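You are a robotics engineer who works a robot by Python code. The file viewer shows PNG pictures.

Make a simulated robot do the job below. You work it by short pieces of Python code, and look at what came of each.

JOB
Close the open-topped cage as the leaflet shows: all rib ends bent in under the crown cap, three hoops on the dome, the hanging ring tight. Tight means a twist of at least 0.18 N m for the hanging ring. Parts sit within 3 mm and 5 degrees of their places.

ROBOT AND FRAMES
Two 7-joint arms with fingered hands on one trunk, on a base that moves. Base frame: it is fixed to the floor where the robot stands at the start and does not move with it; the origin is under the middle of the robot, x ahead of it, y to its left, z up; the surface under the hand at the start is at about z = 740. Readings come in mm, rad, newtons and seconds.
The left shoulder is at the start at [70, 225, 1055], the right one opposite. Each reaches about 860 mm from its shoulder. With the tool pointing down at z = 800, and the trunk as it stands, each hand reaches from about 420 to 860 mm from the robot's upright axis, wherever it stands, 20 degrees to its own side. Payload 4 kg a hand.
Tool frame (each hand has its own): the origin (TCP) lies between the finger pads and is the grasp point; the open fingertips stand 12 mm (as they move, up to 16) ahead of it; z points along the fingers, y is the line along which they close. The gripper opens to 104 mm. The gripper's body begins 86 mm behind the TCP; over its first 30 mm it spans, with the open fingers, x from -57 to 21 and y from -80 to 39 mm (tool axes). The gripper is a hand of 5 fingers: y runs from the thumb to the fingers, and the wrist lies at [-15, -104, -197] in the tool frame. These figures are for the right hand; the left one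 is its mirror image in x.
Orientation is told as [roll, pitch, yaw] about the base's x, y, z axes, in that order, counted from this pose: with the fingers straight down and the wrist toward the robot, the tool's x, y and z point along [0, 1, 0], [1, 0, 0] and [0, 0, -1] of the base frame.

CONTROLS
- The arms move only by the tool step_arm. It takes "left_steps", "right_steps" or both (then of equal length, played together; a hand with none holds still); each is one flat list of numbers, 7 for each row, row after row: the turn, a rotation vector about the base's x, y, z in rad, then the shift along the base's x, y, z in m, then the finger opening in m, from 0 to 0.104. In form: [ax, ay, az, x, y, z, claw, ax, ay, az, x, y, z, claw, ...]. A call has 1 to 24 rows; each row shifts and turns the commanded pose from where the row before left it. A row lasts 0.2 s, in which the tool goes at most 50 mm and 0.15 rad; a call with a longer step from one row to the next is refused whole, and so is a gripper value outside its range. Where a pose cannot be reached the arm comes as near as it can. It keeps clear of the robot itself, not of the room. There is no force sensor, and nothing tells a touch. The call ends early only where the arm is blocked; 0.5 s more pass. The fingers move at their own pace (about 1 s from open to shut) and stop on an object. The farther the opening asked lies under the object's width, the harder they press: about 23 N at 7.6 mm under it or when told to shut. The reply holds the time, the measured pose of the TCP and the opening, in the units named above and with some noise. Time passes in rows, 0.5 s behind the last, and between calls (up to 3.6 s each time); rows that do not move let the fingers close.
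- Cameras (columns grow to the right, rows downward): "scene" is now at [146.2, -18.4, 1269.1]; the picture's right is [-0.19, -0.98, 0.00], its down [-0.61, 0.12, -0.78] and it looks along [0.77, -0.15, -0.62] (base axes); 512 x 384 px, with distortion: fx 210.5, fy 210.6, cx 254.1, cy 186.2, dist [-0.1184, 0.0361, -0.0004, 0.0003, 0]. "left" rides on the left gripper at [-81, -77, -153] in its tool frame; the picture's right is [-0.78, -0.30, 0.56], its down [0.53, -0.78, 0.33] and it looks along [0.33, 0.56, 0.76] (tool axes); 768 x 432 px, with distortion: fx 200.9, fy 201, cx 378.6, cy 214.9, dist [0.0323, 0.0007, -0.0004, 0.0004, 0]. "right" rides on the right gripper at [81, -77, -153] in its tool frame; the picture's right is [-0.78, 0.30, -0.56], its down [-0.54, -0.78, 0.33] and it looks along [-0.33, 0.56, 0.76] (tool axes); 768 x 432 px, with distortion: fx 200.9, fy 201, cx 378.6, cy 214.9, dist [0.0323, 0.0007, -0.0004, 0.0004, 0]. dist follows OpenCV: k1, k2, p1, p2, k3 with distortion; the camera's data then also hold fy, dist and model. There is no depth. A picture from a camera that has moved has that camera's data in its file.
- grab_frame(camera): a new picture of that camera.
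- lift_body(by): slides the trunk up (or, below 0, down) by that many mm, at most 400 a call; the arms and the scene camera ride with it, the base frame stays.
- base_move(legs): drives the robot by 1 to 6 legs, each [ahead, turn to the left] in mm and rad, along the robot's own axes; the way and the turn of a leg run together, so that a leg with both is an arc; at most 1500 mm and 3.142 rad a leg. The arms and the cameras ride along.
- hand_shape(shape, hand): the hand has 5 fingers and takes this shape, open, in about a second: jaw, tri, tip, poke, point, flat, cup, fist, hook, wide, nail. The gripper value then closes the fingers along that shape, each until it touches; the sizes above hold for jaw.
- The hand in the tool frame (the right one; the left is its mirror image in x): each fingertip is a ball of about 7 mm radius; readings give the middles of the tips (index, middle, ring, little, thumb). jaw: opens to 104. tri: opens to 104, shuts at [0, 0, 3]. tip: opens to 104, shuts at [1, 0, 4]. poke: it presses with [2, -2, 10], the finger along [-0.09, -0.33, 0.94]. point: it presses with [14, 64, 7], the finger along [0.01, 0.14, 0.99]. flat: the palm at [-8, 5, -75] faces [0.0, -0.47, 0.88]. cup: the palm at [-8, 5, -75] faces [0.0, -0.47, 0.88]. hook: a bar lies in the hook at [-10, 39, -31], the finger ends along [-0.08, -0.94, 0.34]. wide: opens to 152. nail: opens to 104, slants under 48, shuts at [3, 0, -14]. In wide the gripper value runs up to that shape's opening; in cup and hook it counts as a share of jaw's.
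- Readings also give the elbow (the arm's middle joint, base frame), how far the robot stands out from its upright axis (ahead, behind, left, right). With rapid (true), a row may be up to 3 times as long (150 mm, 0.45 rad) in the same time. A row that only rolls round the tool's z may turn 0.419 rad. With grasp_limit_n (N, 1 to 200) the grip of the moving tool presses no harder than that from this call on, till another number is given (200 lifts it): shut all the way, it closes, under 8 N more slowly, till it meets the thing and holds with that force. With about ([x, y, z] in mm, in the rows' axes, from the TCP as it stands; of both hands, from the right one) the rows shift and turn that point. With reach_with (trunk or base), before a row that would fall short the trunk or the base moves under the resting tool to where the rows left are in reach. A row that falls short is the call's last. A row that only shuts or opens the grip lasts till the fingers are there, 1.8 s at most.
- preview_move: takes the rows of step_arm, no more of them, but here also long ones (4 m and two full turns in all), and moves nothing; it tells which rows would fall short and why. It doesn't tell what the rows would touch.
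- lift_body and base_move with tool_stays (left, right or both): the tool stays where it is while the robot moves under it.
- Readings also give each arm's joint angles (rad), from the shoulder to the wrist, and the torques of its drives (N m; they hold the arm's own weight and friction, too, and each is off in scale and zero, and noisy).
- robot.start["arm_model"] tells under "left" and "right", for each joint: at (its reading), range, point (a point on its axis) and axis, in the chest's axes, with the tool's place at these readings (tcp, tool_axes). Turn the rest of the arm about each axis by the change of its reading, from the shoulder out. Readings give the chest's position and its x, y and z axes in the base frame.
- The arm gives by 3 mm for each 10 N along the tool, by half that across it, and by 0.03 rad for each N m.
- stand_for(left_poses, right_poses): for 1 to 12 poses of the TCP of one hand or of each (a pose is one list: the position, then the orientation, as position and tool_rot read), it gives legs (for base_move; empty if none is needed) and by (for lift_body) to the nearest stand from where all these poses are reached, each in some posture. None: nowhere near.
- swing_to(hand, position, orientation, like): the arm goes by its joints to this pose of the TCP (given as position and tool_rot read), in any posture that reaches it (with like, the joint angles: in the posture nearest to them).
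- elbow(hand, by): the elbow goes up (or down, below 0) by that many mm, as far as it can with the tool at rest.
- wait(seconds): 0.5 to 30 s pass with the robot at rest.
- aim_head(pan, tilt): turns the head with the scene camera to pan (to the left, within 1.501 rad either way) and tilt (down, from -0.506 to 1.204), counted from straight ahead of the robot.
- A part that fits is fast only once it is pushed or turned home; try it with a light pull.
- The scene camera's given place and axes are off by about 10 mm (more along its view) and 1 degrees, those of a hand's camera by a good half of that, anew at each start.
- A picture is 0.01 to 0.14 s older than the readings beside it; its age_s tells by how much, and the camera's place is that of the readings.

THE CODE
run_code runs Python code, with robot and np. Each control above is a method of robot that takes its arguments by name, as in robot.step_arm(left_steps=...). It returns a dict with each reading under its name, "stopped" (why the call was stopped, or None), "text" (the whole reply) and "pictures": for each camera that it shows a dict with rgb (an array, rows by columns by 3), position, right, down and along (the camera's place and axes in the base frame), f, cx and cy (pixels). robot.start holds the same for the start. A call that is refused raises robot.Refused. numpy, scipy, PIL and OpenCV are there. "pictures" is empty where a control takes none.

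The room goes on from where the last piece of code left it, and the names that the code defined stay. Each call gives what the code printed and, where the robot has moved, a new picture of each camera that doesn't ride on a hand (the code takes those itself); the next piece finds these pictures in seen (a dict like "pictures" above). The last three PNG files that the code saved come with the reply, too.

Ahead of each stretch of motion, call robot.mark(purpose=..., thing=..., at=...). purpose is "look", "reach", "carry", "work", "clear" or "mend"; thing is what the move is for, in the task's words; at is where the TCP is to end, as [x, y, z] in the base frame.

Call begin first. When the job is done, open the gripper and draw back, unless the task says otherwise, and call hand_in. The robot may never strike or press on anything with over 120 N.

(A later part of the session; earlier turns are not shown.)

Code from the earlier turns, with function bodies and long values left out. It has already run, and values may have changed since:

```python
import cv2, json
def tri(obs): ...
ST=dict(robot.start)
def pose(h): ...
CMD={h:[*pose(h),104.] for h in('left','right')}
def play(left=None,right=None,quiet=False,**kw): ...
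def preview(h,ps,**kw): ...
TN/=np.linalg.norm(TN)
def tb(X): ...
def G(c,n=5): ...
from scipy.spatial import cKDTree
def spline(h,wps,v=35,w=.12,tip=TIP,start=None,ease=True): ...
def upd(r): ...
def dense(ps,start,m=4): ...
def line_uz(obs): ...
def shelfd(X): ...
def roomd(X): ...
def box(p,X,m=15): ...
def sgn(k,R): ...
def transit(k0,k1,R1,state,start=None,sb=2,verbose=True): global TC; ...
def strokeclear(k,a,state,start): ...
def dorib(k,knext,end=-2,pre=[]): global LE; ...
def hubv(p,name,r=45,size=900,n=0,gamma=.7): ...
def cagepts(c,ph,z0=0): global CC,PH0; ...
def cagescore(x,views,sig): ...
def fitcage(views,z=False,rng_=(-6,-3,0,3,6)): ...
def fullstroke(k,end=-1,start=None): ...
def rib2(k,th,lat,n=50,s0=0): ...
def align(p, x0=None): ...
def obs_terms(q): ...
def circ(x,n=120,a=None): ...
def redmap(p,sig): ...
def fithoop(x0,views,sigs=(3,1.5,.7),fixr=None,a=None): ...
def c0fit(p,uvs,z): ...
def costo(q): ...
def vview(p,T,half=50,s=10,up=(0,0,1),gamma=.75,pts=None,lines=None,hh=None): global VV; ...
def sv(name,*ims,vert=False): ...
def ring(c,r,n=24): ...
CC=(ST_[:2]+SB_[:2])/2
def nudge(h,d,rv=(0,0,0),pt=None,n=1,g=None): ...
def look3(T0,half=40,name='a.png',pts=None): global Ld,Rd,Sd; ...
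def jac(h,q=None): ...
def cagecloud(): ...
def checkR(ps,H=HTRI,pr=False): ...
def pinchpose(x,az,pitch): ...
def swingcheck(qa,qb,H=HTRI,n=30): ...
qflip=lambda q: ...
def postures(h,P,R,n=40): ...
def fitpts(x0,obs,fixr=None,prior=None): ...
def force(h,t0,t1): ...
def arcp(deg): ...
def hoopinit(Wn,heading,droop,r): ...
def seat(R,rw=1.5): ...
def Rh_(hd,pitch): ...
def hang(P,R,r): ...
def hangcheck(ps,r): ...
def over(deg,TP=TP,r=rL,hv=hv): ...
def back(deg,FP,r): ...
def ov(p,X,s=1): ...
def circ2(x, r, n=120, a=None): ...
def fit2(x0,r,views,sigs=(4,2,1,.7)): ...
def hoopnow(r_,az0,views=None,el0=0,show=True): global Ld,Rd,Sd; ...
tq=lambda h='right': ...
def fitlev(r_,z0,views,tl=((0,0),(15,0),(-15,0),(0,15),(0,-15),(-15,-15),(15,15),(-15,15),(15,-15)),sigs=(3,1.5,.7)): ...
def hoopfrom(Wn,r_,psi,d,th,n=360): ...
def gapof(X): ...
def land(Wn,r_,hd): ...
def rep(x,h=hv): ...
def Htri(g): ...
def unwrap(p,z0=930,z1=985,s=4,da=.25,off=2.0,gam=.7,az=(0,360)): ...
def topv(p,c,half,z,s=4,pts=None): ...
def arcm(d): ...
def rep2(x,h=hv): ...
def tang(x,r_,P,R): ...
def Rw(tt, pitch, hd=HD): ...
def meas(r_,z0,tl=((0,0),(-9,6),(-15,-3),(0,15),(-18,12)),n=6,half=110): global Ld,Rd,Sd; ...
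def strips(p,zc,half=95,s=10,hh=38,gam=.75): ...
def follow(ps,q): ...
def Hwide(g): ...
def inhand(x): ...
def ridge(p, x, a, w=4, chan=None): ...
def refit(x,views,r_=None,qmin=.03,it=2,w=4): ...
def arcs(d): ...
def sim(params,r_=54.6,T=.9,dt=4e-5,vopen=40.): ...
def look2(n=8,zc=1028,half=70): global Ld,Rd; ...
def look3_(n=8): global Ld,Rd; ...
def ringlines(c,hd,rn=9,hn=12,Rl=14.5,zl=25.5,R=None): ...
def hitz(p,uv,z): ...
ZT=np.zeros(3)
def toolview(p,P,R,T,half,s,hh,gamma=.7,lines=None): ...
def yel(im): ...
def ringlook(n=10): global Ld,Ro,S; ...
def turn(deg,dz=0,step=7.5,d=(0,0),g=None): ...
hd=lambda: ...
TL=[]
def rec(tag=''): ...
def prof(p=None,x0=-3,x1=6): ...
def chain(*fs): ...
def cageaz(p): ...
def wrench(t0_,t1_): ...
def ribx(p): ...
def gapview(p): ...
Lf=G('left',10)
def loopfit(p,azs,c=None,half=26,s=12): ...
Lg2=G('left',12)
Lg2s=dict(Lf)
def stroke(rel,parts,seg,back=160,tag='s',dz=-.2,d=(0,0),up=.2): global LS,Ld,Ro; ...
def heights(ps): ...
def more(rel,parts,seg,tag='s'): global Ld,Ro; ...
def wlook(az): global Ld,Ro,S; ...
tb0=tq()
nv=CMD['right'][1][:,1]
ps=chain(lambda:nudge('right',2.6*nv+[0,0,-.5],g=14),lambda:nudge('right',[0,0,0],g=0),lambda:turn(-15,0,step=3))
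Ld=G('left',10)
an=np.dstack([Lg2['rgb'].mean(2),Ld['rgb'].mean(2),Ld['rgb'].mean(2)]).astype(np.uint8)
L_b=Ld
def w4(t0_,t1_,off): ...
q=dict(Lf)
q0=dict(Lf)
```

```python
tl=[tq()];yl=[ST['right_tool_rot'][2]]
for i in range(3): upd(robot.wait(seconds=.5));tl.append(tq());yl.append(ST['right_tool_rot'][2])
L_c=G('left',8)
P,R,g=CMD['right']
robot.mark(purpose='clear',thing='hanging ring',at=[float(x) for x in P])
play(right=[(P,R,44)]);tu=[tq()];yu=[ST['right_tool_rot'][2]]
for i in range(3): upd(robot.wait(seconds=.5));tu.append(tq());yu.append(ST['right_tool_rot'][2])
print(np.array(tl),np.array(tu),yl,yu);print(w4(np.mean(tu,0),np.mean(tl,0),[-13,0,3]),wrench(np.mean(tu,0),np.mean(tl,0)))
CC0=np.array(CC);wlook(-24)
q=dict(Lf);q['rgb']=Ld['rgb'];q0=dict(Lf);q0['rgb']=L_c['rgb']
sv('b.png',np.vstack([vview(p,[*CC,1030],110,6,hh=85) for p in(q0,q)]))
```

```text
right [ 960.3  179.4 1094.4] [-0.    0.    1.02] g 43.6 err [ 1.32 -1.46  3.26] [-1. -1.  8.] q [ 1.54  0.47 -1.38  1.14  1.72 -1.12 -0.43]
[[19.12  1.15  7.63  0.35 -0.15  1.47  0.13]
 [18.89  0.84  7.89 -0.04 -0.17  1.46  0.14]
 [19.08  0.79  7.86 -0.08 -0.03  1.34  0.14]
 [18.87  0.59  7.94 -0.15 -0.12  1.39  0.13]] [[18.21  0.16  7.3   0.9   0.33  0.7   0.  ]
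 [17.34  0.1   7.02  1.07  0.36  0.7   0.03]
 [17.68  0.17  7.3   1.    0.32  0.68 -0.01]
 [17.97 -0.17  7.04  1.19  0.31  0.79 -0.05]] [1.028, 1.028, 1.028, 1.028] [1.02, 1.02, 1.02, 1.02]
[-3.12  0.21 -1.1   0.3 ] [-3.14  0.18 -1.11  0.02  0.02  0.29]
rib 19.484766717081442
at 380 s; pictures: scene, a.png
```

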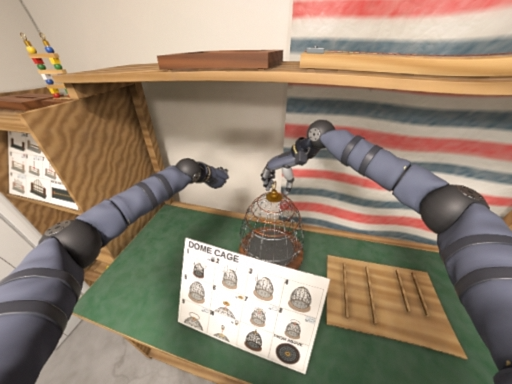

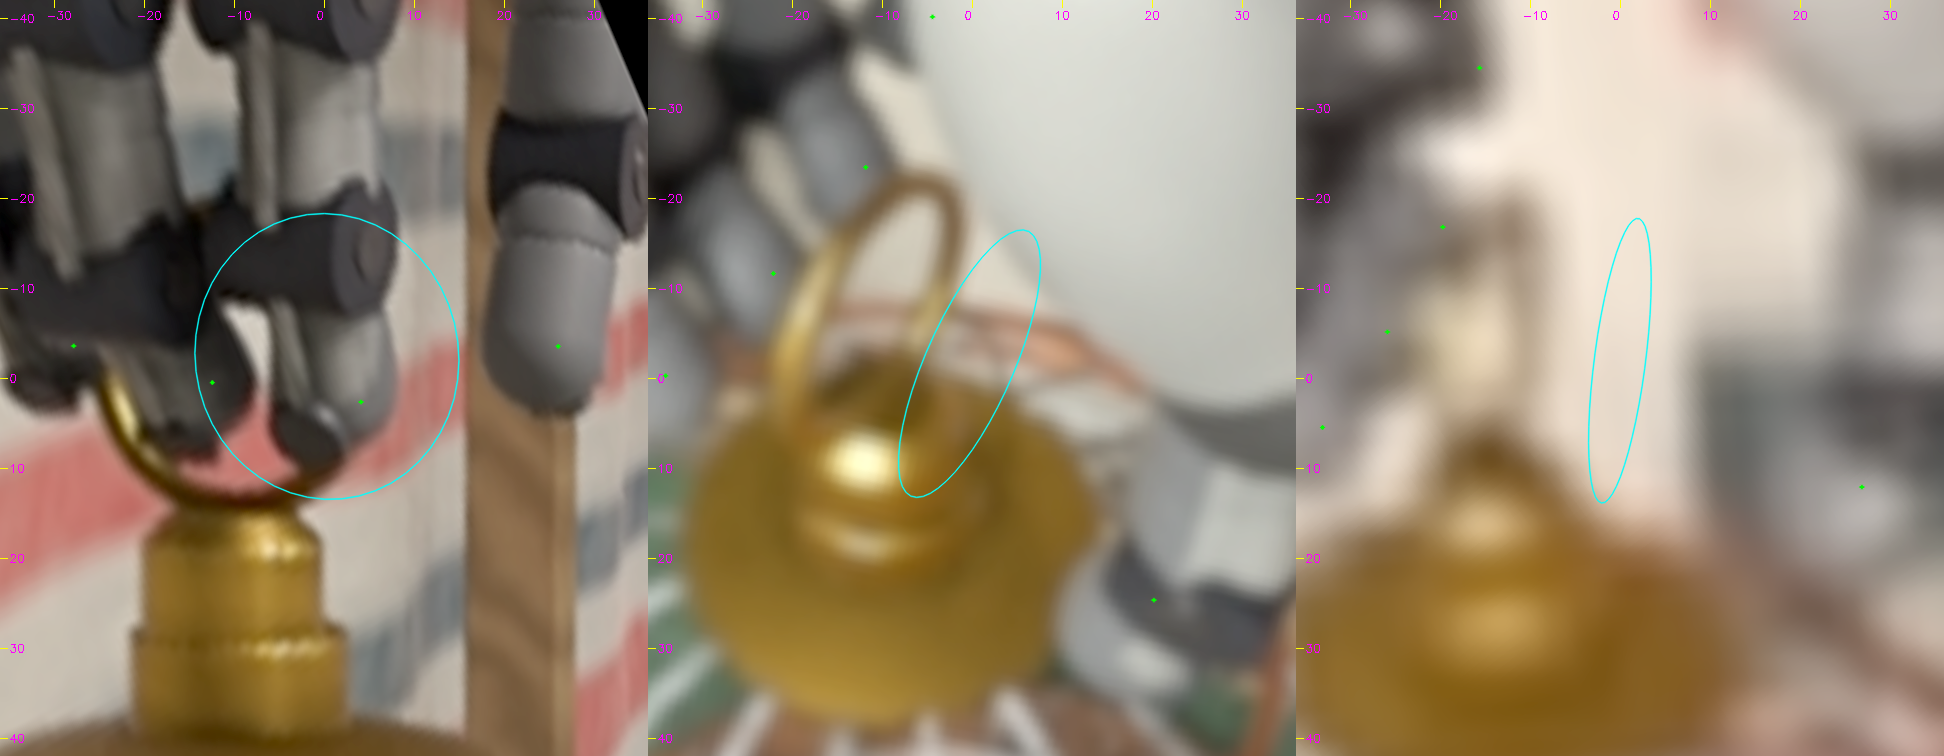

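```python
print(np.array(ST['right_fingertips']))
Ld=G('left',10);Ro=G('right',10);S=G('scene',10)
q=dict(Lf);q['rgb']=Ld['rgb']
sv('a.png',np.vstack([vview(p,[*CC,1000],120,5,hh=70) for p in(q0,q)]))
an=np.dstack([L_c['rgb'].mean(2),Ld['rgb'].mean(2),Ld['rgb'].mean(2)]).astype(np.uint8)
sv('b.png',np.vstack([cv2.resize(p['rgb'][0:220,0:380],None,fx=3.2,fy=3.2,interpolation=cv2.INTER_CUBIC) for p in(L_c,Ld)]))
sv('c.png',vview(Ro,[*CC,1000],130,5))
```

```text
[[  6.8  29.4   4.9]
 [-11.1  28.9   3.7]
 [-28.4  29.    0.5]
 [-43.   30.  -12. ]
 [ -0.5 -30.5   2.9]]
at 380 s; pictures: a.png, b.png, c.png
```

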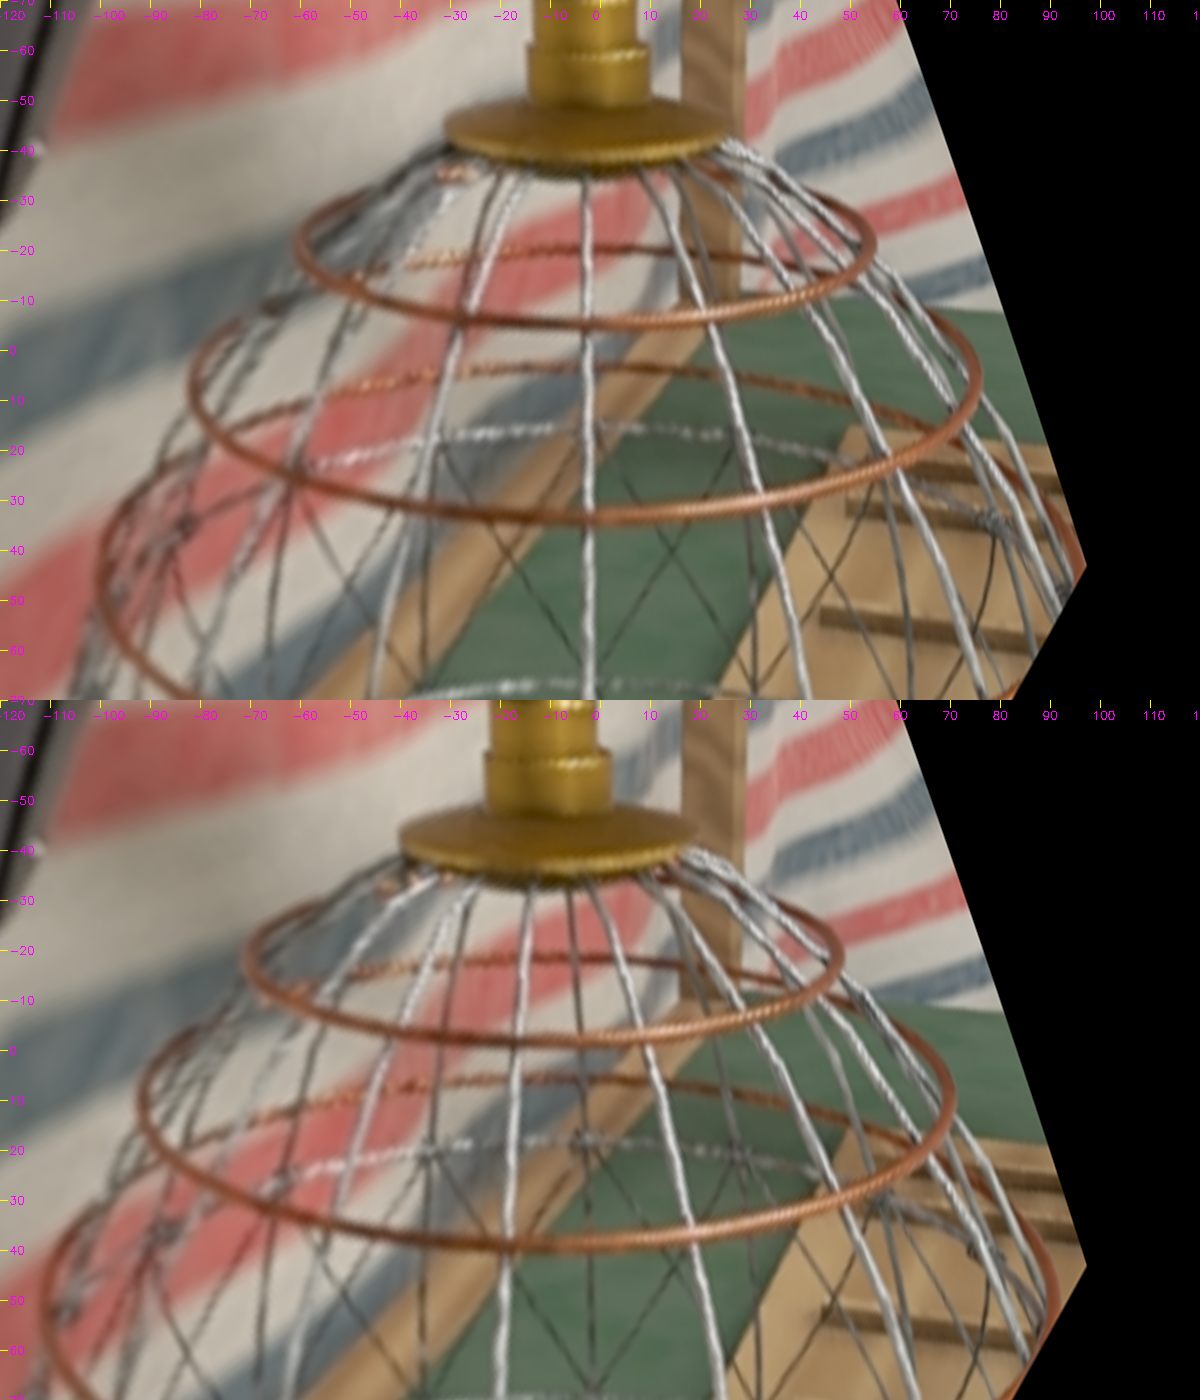

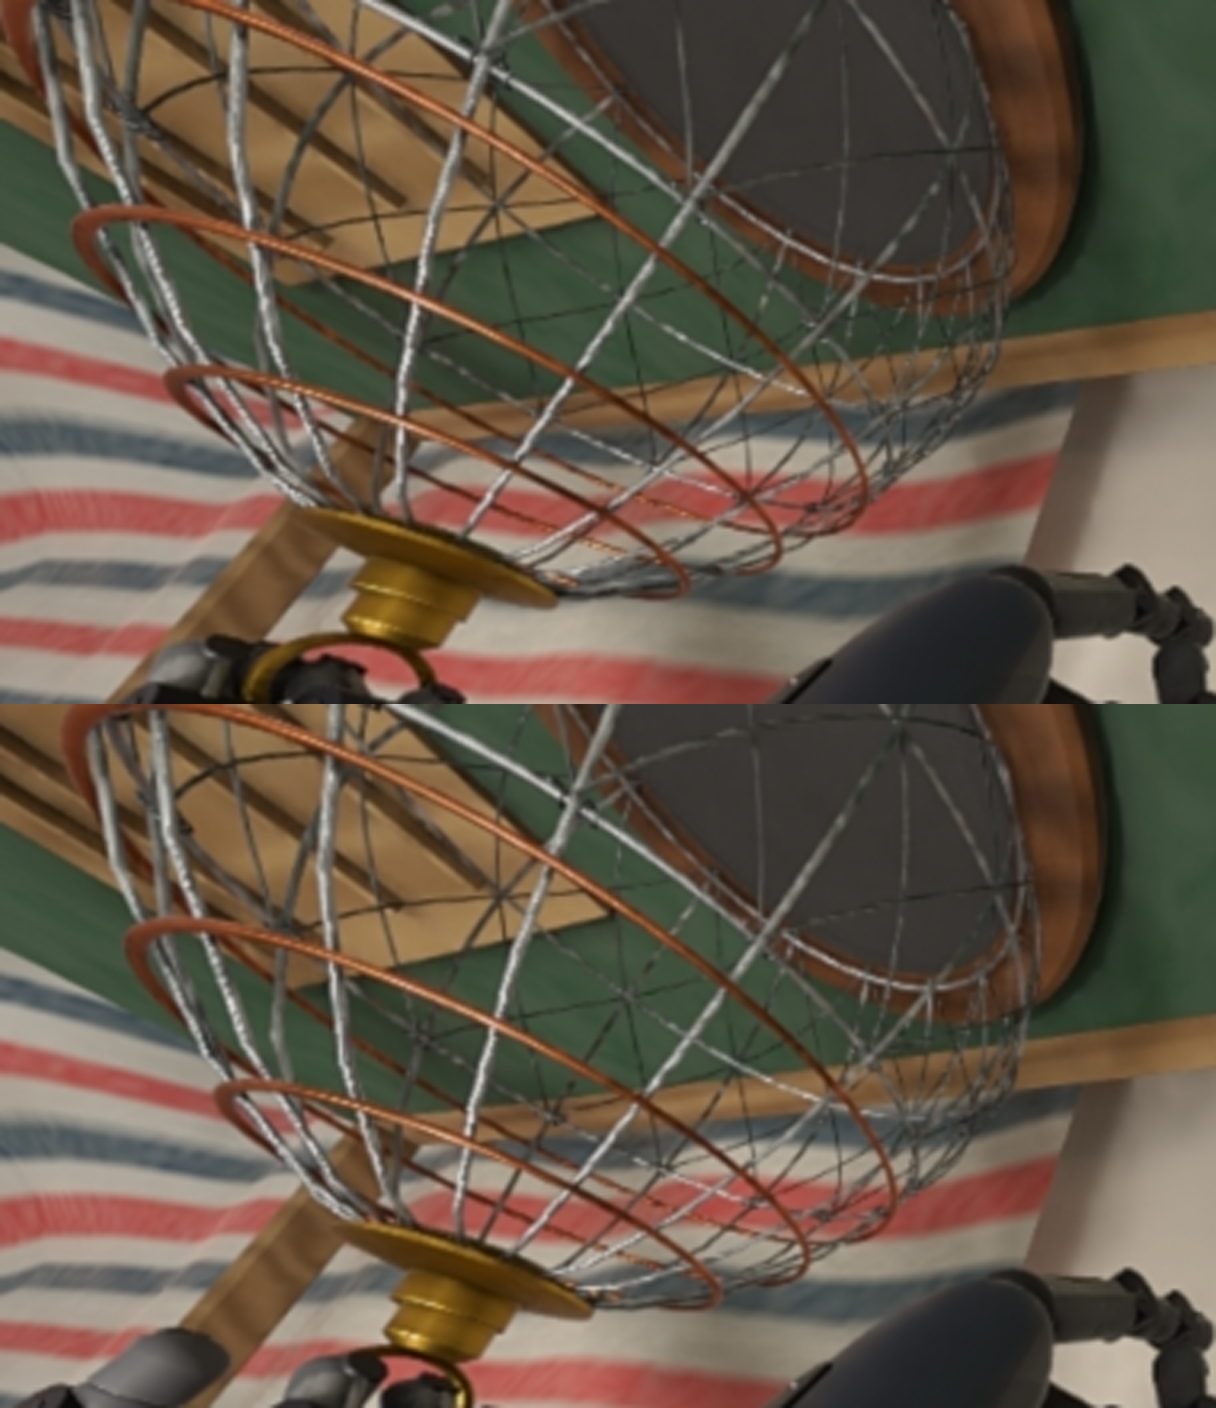

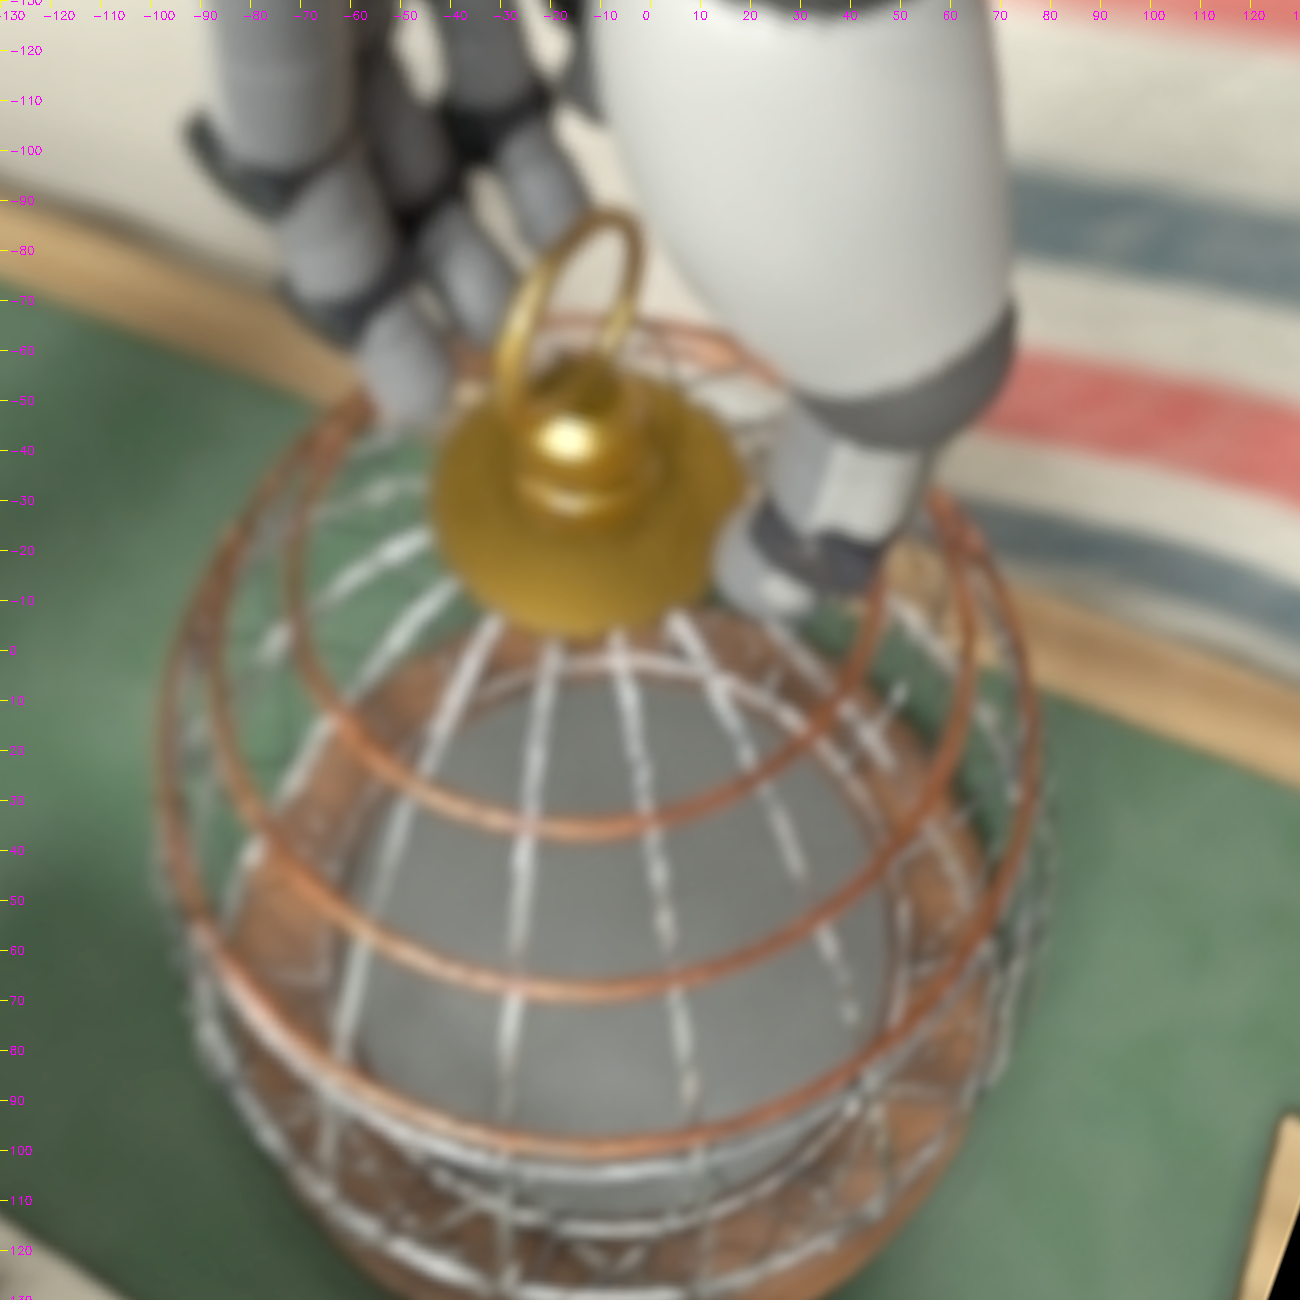

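```python
P,R,g=CMD['right'];yv=R[:,1]
p1=[(P+6*yv+[0,0,8],R,56),(P+9*yv+[0,0,24],R,62),(P+7*yv+[0,0,39],R,66)]
Pe=np.array([850,20,1110.])
p2=spline('right',[(np.array([935,135,1138.]),Rh_(56,10),76),(Pe,Rh_(50,38),90)],v=40,w=.12,tip=ZT,start=p1[-1])
ps=p1+p2
checkR(ps[2:],Htri(70));print(preview('right',ps)[:200])
robot.mark(purpose='clear',thing='hanging ring',at=[float(x) for x in Pe])
play(right=ps)
Ld=G('left',14);Ro=G('right',14);S=G('scene',12)
C1=np.array([980.3,187.])
sv('a.png',np.hstack([vview(p,[*C1,1030],100,4.8,hh=100) for p in(Ld,Ro)]))
sv('b.png',vview(S,[*C1,930],170,3,hh=200))
print(Ro['position'])
```

```text
Traceback (most recent call last):
  File "code75", line 4, in cagecloud
    def cagecloud(): return cKDTree(np.vstack([rib(k,0,50) for k in range(16)]+[uncyl(r_,np.arange(0,360,5),z_) for r_,z_ in((100,946),(112,900),(120,860),(120,820),(150,765),(27,1046),(12,1060),(2,1070))]))
                                               ~~~^^^^^^^^
  File "code22", line 14, in rib
    p=rot2(prof(n,s0),th);return uncyl(p[:,0],PH0+22.5*k,p[:,1])
           ~~~~^^^^^^
  File "code188", line 2, in prof
    p=p or Ld;im=vview(p,np.r_[CC,1075.],30,11,hh=42,gamma=1).astype(float);return im
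                 ~~~~~^^^^^^^^^^^^^^^^^^^^^^^^^^^^^^^^^^^^^^^
  File "code62", line 3, in vview
    T=np.array(T,float);a=T-p['position'];d=np.linalg.norm(a);a/=d;r=np.cross(a,up);r/=np.linalg.norm(r);dn=np.cross(a,r);hh=hh or half
                            ~^^^^^^^^^^^^
TypeError: 'int' object is not subscriptable
at 380 s; pictures: none, as the robot has not moved
```

```python
C1=np.array([980.3,187.])
def cagecloud():
    pr=np.array([(150,765),(120,820),(120,860),(112,900),(100,946),(98,963),(88,982),(77,1000),(66,1013),(56,1025),(41,1037),(27,1047),(12,1060),(9,1072)]);t=np.radians(np.arange(0,360,4))
    X=np.vstack([np.c_[C1[0]+r*np.cos(t),C1[1]+r*np.sin(t),0*t+z] for r,z in pr]+[ringlines(np.r_[C1,1062.],-29,9.4,9,15.9,29.4)[2]])
    return cKDTree(X)
checkR(ps,Htri(50),pr=True);print(preview('right',ps)[:200])
```

```text
Traceback (most recent call last):
  File "code75", line 8, in checkR
    X=P+H[:,:3]@R.T;d=T.query(X)[0]-H[:,3]-1;q,e=ik('right',P,R,q);Xa,ra=armW('right',q,chest());rm=roomd(X)-H[:,3]
                                                                                                    ~~~~~^^^
  File "code41", line 6, in roomd
    def roomd(X): return np.minimum(np.minimum(leafd(X),shelfd(X)),np.minimum(650-tb(X)[...,0],X[...,2]-745))
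                                                        ~~~~~~^^^
  File "code41", line 5, in shelfd
    T=tb(X);return np.hypot(np.maximum(SU-5-T[...,0],0),np.maximum(np.maximum(SZ-4-T[...,2],T[...,2]-1470),0))
  File "code11", line 3, in tb
    def tb(X): X=np.array(X,float);return np.stack([(X-TO)@TN,(X-TO)@TL,X[...,2]],-1)
                                                              ~~~~~~^~~
ValueError: setting an array element with a sequence. The requested array has an inhomogeneous shape after 2 dimensions. The detected shape was (60, 4) + inhomogeneous part.
at 380 s; pictures: none, as the robot has not moved
```

```python
TLOG=TL;TL=np.array([-TN[1],TN[0],0.]) if len(TN)==3 else np.array([-TN[1],TN[0]]);print(TN,TL,tb(np.r_[C1,1000]))
checkR(ps,Htri(50),pr=True);print(preview('right',ps)[:200])
PL,RL,_=CMD['left'];print(tb(PL),RL,ST['left_elbow'])
```

```text
[ 0.95 -0.32  0.  ] [0.32 0.95 0.  ] [ 445.39  908.83 1000.  ]
[[ 15.7   0.   64.3  26.   77.2 109.5   0.    1.5   0.5  -1.4   1.1   1.7  -1.1  -0.4]
 [ 17.6   1.   48.3  26.   63.2 111.8   0.    1.6   0.4  -1.4   1.1   1.7  -1.1  -0.4]
 [ 22.6   1.   33.3  26.   50.1 118.9   0.    1.6   0.4  -1.4   1.1   1.7  -1.2  -0.4]
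 [ 25.4   1.   39.5  26.   58.  160.2   0.    1.6   0.6  -1.3   1.3   1.8  -1.1  -0.4]
 [ 53.4   1.   53.3  26.   72.1 195.3   0.    1.5   0.8  -1.3   1.5   1.8  -1.   -0.4]
 [ 84.6   0.   72.3  26.   90.9 228.7   0.    1.4   0.9  -1.2   1.6   1.8  -0.9  -0.4]
 [115.8   0.   96.1  26.  115.1 261.    0.    1.3   1.1  -1.2   1.7   1.9  -0.7  -0.5]
 [139.7   0.  125.   26.  144.1 291.8   0.    1.1   1.2  -1.1   1.8   2.1  -0.6  -0.7]
 [151.    0.  149.2  26.  167.2 312.4   0.    1.    1.3  -1.    1.8   2.3  -0.5  -0.9]
 [156.1   0.  160.7  26.  177.7 320.9   0.    0.9   1.3  -1.    1.8   2.4  -0.5  -1. ]]
cage 15.7 (row 0) room 33 (row 2 part 26) arm 50 other 110 ikerr 0.0 q6 1.17 n=10 end q [ 0.91  1.3  -0.95  1.81  2.39 -0.51 -1.03]
every row is in reach
right fingertips at the last pose, as now bent (base frame): [[862.0, 42.0, 1127.0], [876.0, 31.0, 1127.0], [887.0, 18.0, 1130.0], [894.0, 5.0, 1141.0], [837.0, 2.0, 1091.0]]
[ 518.84 1148.01 1080.8 ] [[-0.01 -0.07  1.  ]
 [-0.86 -0.52 -0.04]
 [ 0.52 -0.85 -0.06]] [674.7, 605.6, 1198.2]
at 380 s; pictures: scene
```

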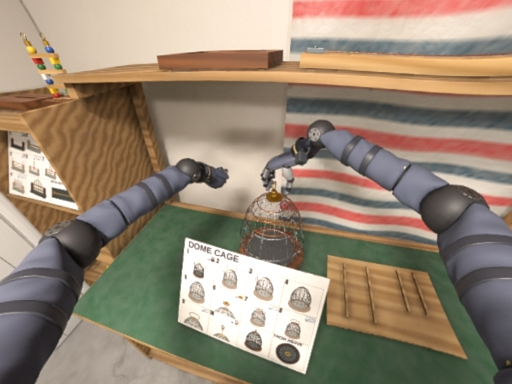

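```python
robot.mark(purpose='clear',thing='hanging ring',at=[float(x) for x in Pe])
play(right=ps)
Ld=G('left',14);Ro=G('right',14);S=G('scene',12)
sv('a.png',np.hstack([vview(p,[*C1,1020],110,4.4,hh=105) for p in(Ld,Ro)]))
sv('b.png',vview(S,[*C1,930],170,3,hh=200))
print(Ro['position'])
```

```text
right [ 849.7   17.6 1113.5] [-0.01 -0.67  0.88] g 92.2 err [-0.3 -2.4  3.5] [-0. -5.  3.] q [ 0.89  1.3  -0.92  1.81  2.38 -0.52 -1.03]
[ 681.68  -44.36 1188.86]
at 382 s; pictures: scene, a.png, b.png
```

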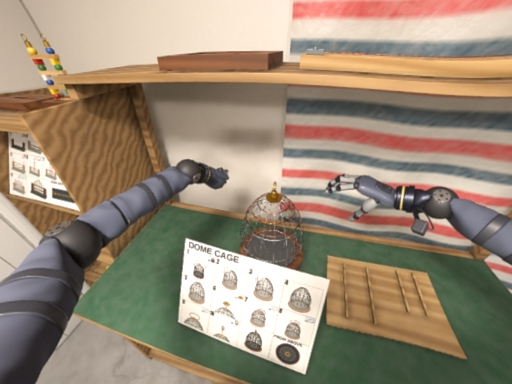

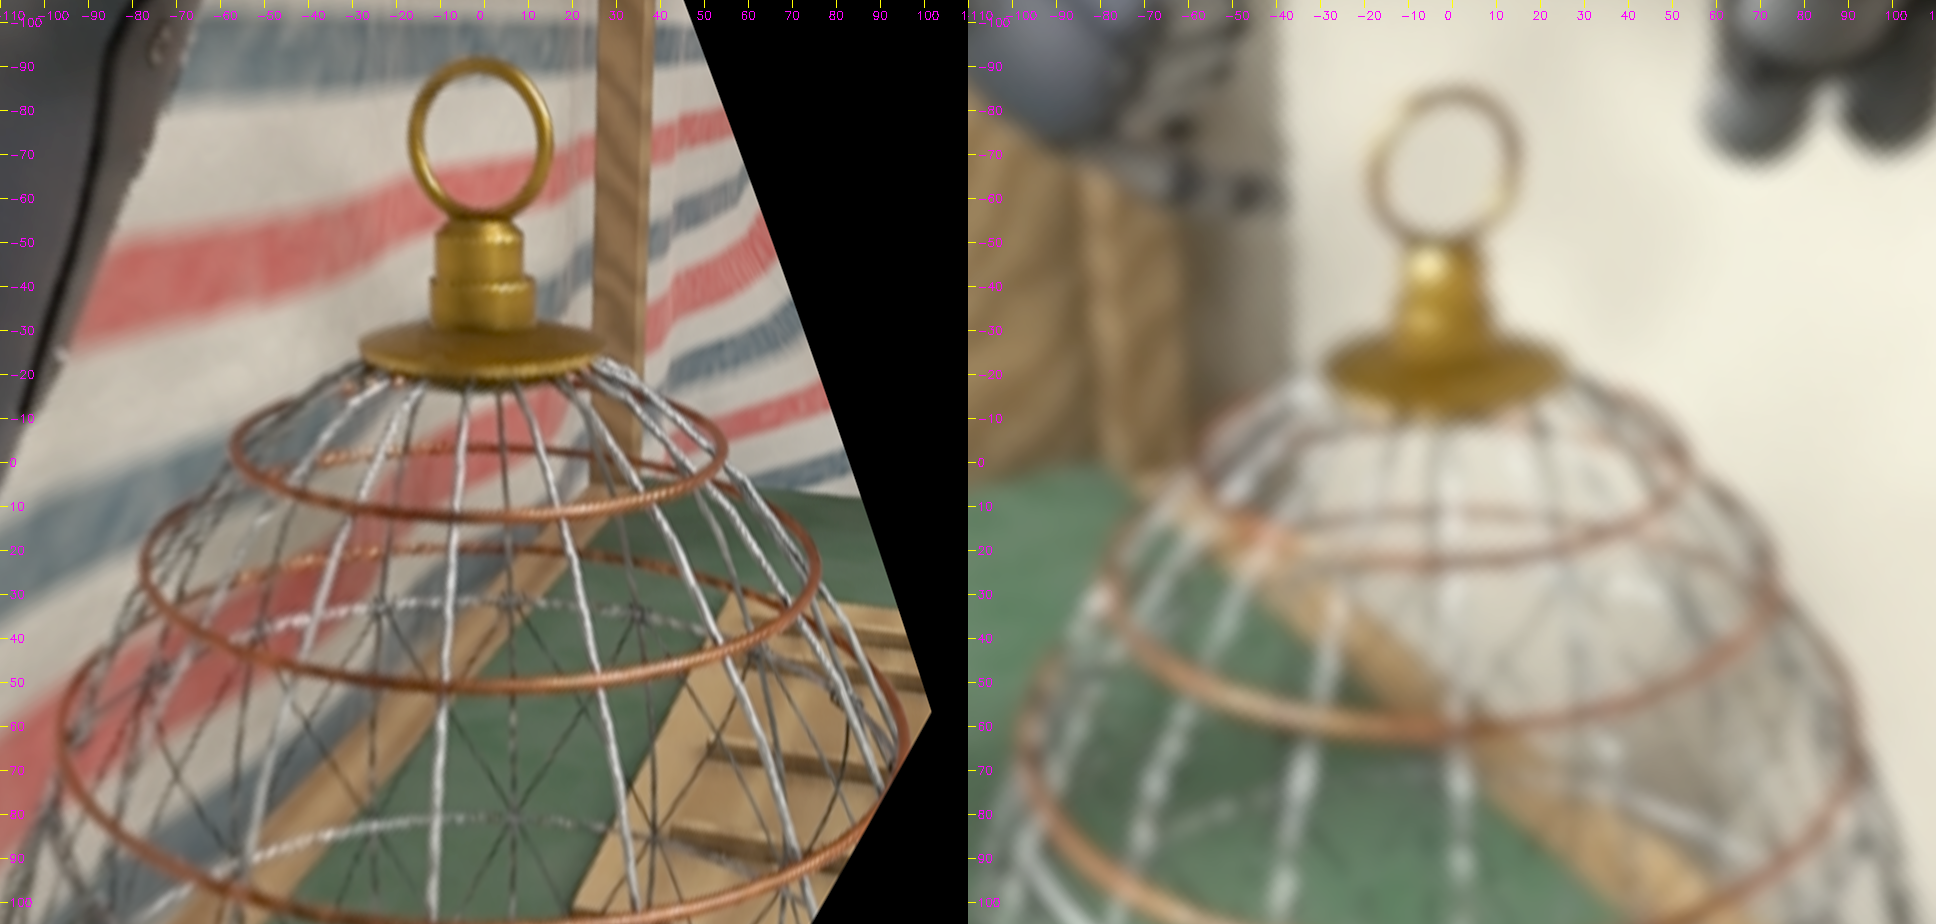

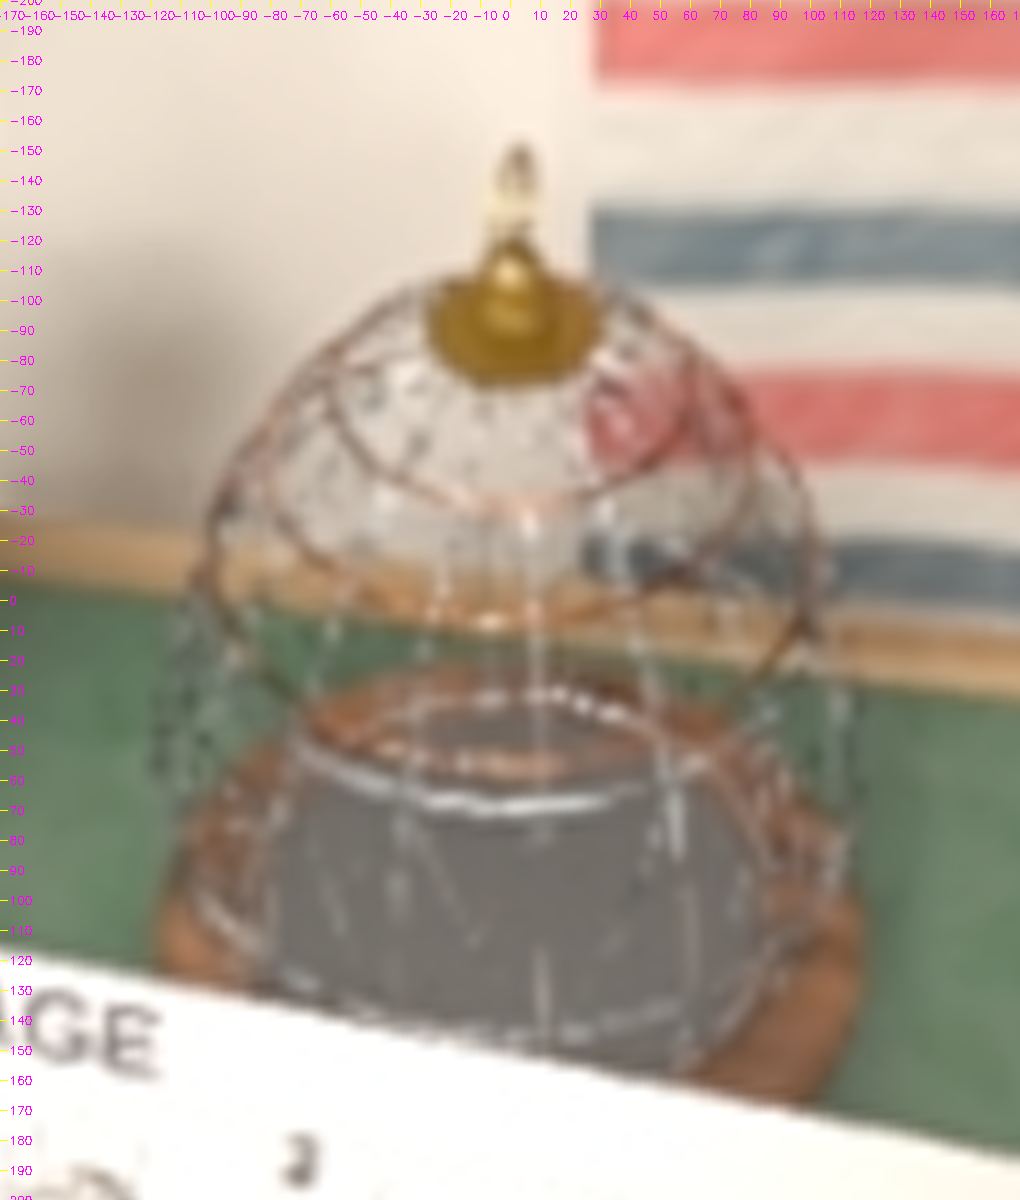

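```python
obs=[]
for p,xy in((Ld,(-0.1,-42)),(Ro,(-1.4,-36))):
    vview(p,[*C1,1020],110,4.4,hh=105);obs.append((p,VV((xy[0]+110)*4.4,(xy[1]+105)*4.4)))
print('cap',tri(obs))
fits={}
for nm,r_,z_ in(('S',54.6,1024),('M',76,1000),('L',97.3,963)):
    for tag,views in(('left',[Ld]),('both',[Ld,Ro])):
        x,fv=fithoop([*C1,z_,r_,0,0],views,fixr=r_)
        print(nm,tag,x.round(1),'off',(x[:2]-C1).round(1),'tilt %.1f'%np.degrees(np.hypot(x[4],x[5])/100),round(fv,3));fits[nm,tag]=x
ring_=lambda r,z:circ([*C1,z,r,0,0],121)
sv('a.png',vview(Ld,[*C1,985],115,7,hh=85,lines=[circ(fits[k,'left'],121) for k in'SML']+[ring_(100,946)]))
sv('b.png',vview(Ro,[*C1,985],115,7,hh=85,lines=[ring_(97.3,962),ring_(100,944)]))
```

```text
cap (array([ 979.37,  186.9 , 1060.29]), [2.1, 2.1])
S left [ 981.4  186.1 1025.6   54.6   -1.9   -0.5] off [ 1.1 -0.9] tilt 1.2 -0.171
S both [ 980.8  185.  1025.    54.6   -2.    -1.3] off [ 0.5 -2. ] tilt 1.4 -0.222
M left [ 981.   186.4 1000.4   76.    -1.     0. ] off [ 0.7 -0.6] tilt 0.6 -0.199
M both [980.5 185.8 999.8  76.   -1.3  -0.8] off [ 0.2 -1.2] tilt 0.9 -0.29
L left [977.6 173.4 955.3  97.3  -2.5   2.4] off [ -2.7 -13.6] tilt 2.0 -0.195
L both [979.7 183.9 961.6  97.3  -0.9  -1.1] off [-0.6 -3.1] tilt 0.8 -0.289
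at 382 s; pictures: a.png, b.png
```

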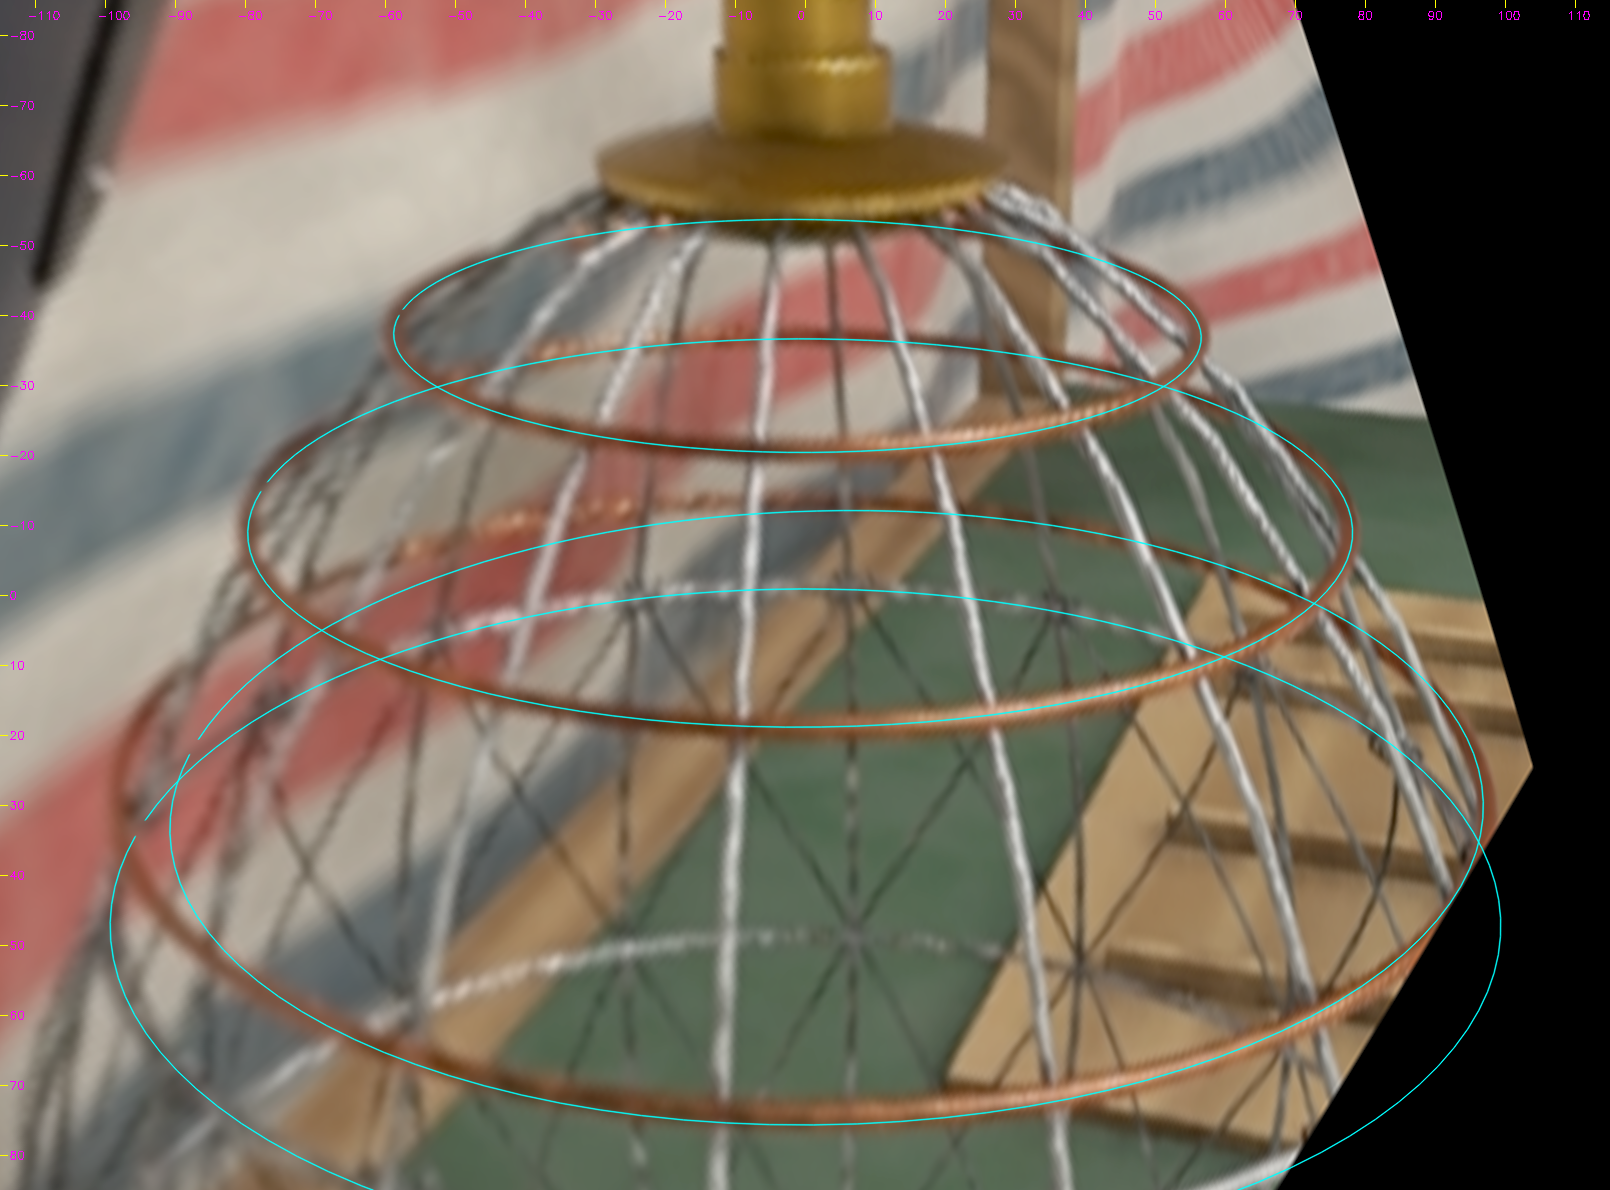

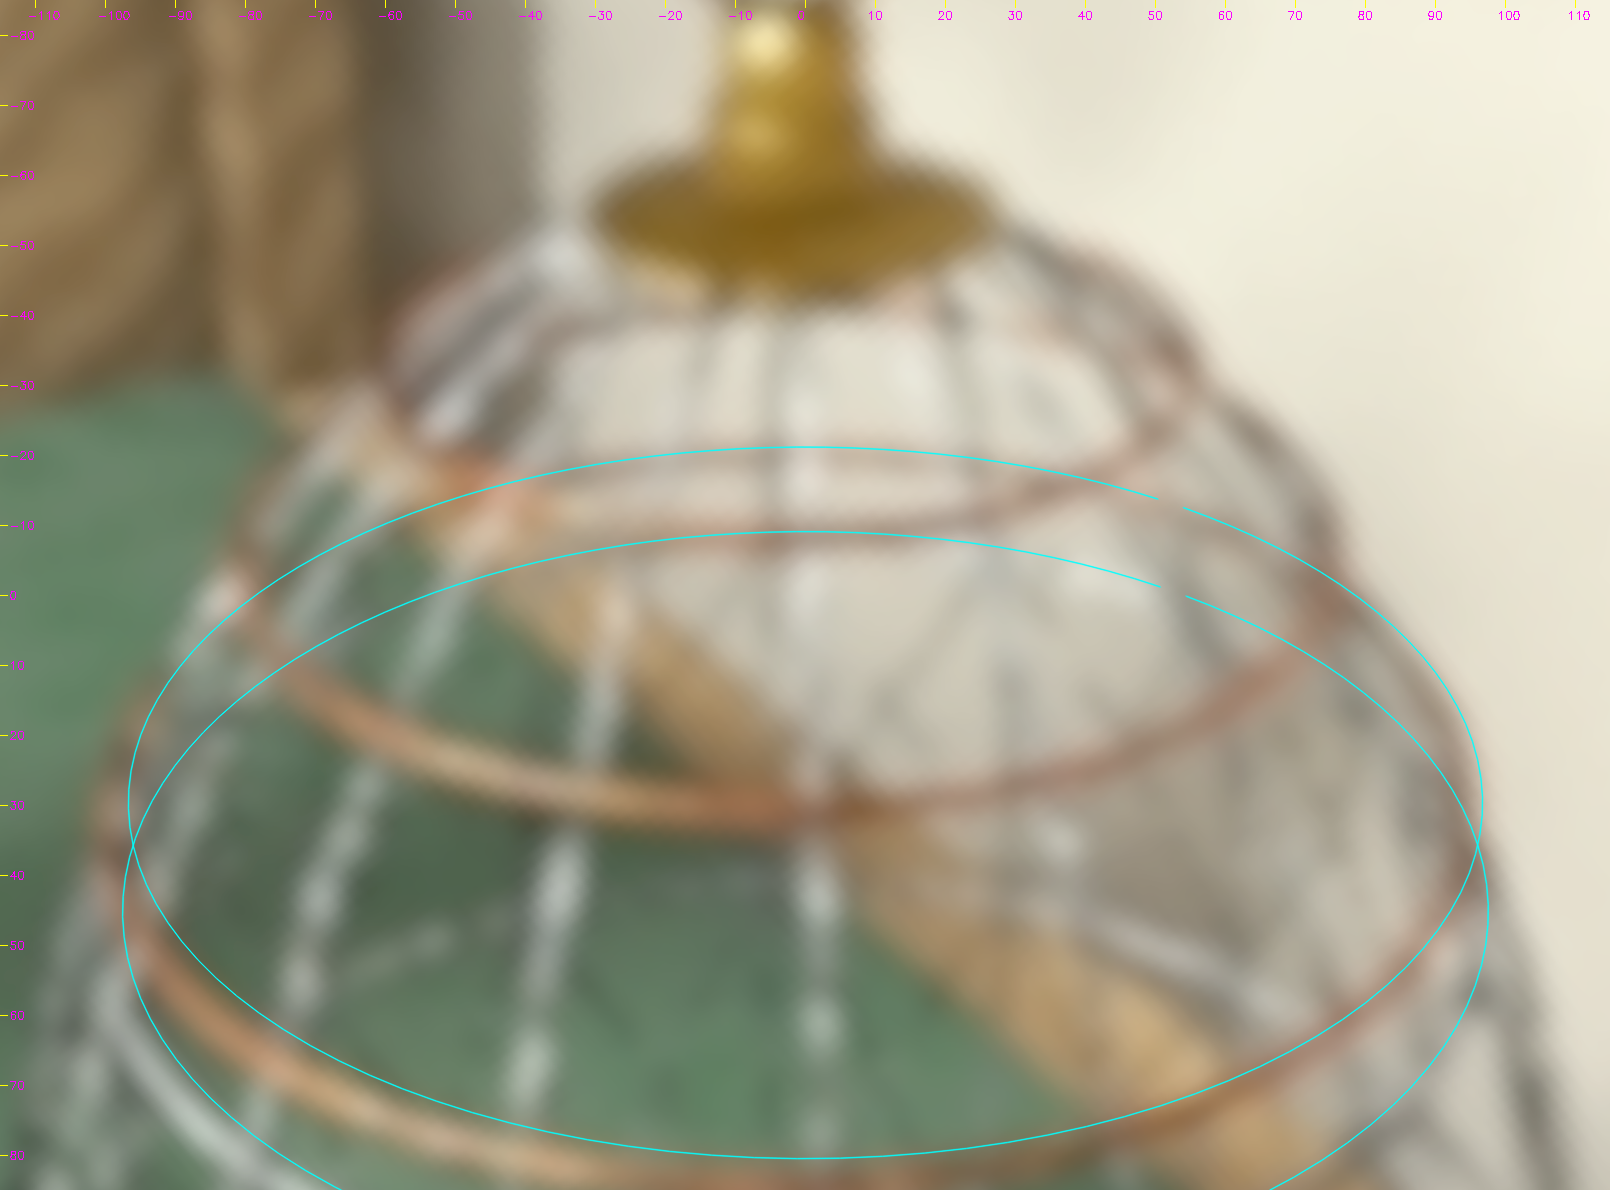

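```python
x0=[*C1,963,97.3,0,0]
aL=np.r_[np.arange(20,150,3),np.arange(235,300,3),np.arange(-15,20,3)]
aR=np.arange(135,310,3)
print(refit(x0,[(Ld,aL)],r_=97.3,it=3,w=3))
print(refit(x0,[(Ld,aL),(Ro,aR)],r_=97.3,it=3,w=3))
sv('a.png',vview(Ld,[*C1,965],115,7,hh=75,lines=[ring_(97.3,963.5),ring_(100,946.5)]))
sv('b.png',np.vstack([vview(p,[*C1,1042],45,16,hh=22,gamma=.65) for p in(Ld,Ro)]))
```

```text
(array([981.11, 182.8 , 961.7 ,  97.3 ,  -1.44,  -1.42]), np.float64(0.4273577787053964), 70)
(array([980.66, 183.75, 962.04,  97.3 ,  -1.25,  -1.99]), np.float64(0.7276980072845263), 109)
at 382 s; pictures: a.png, b.png
```

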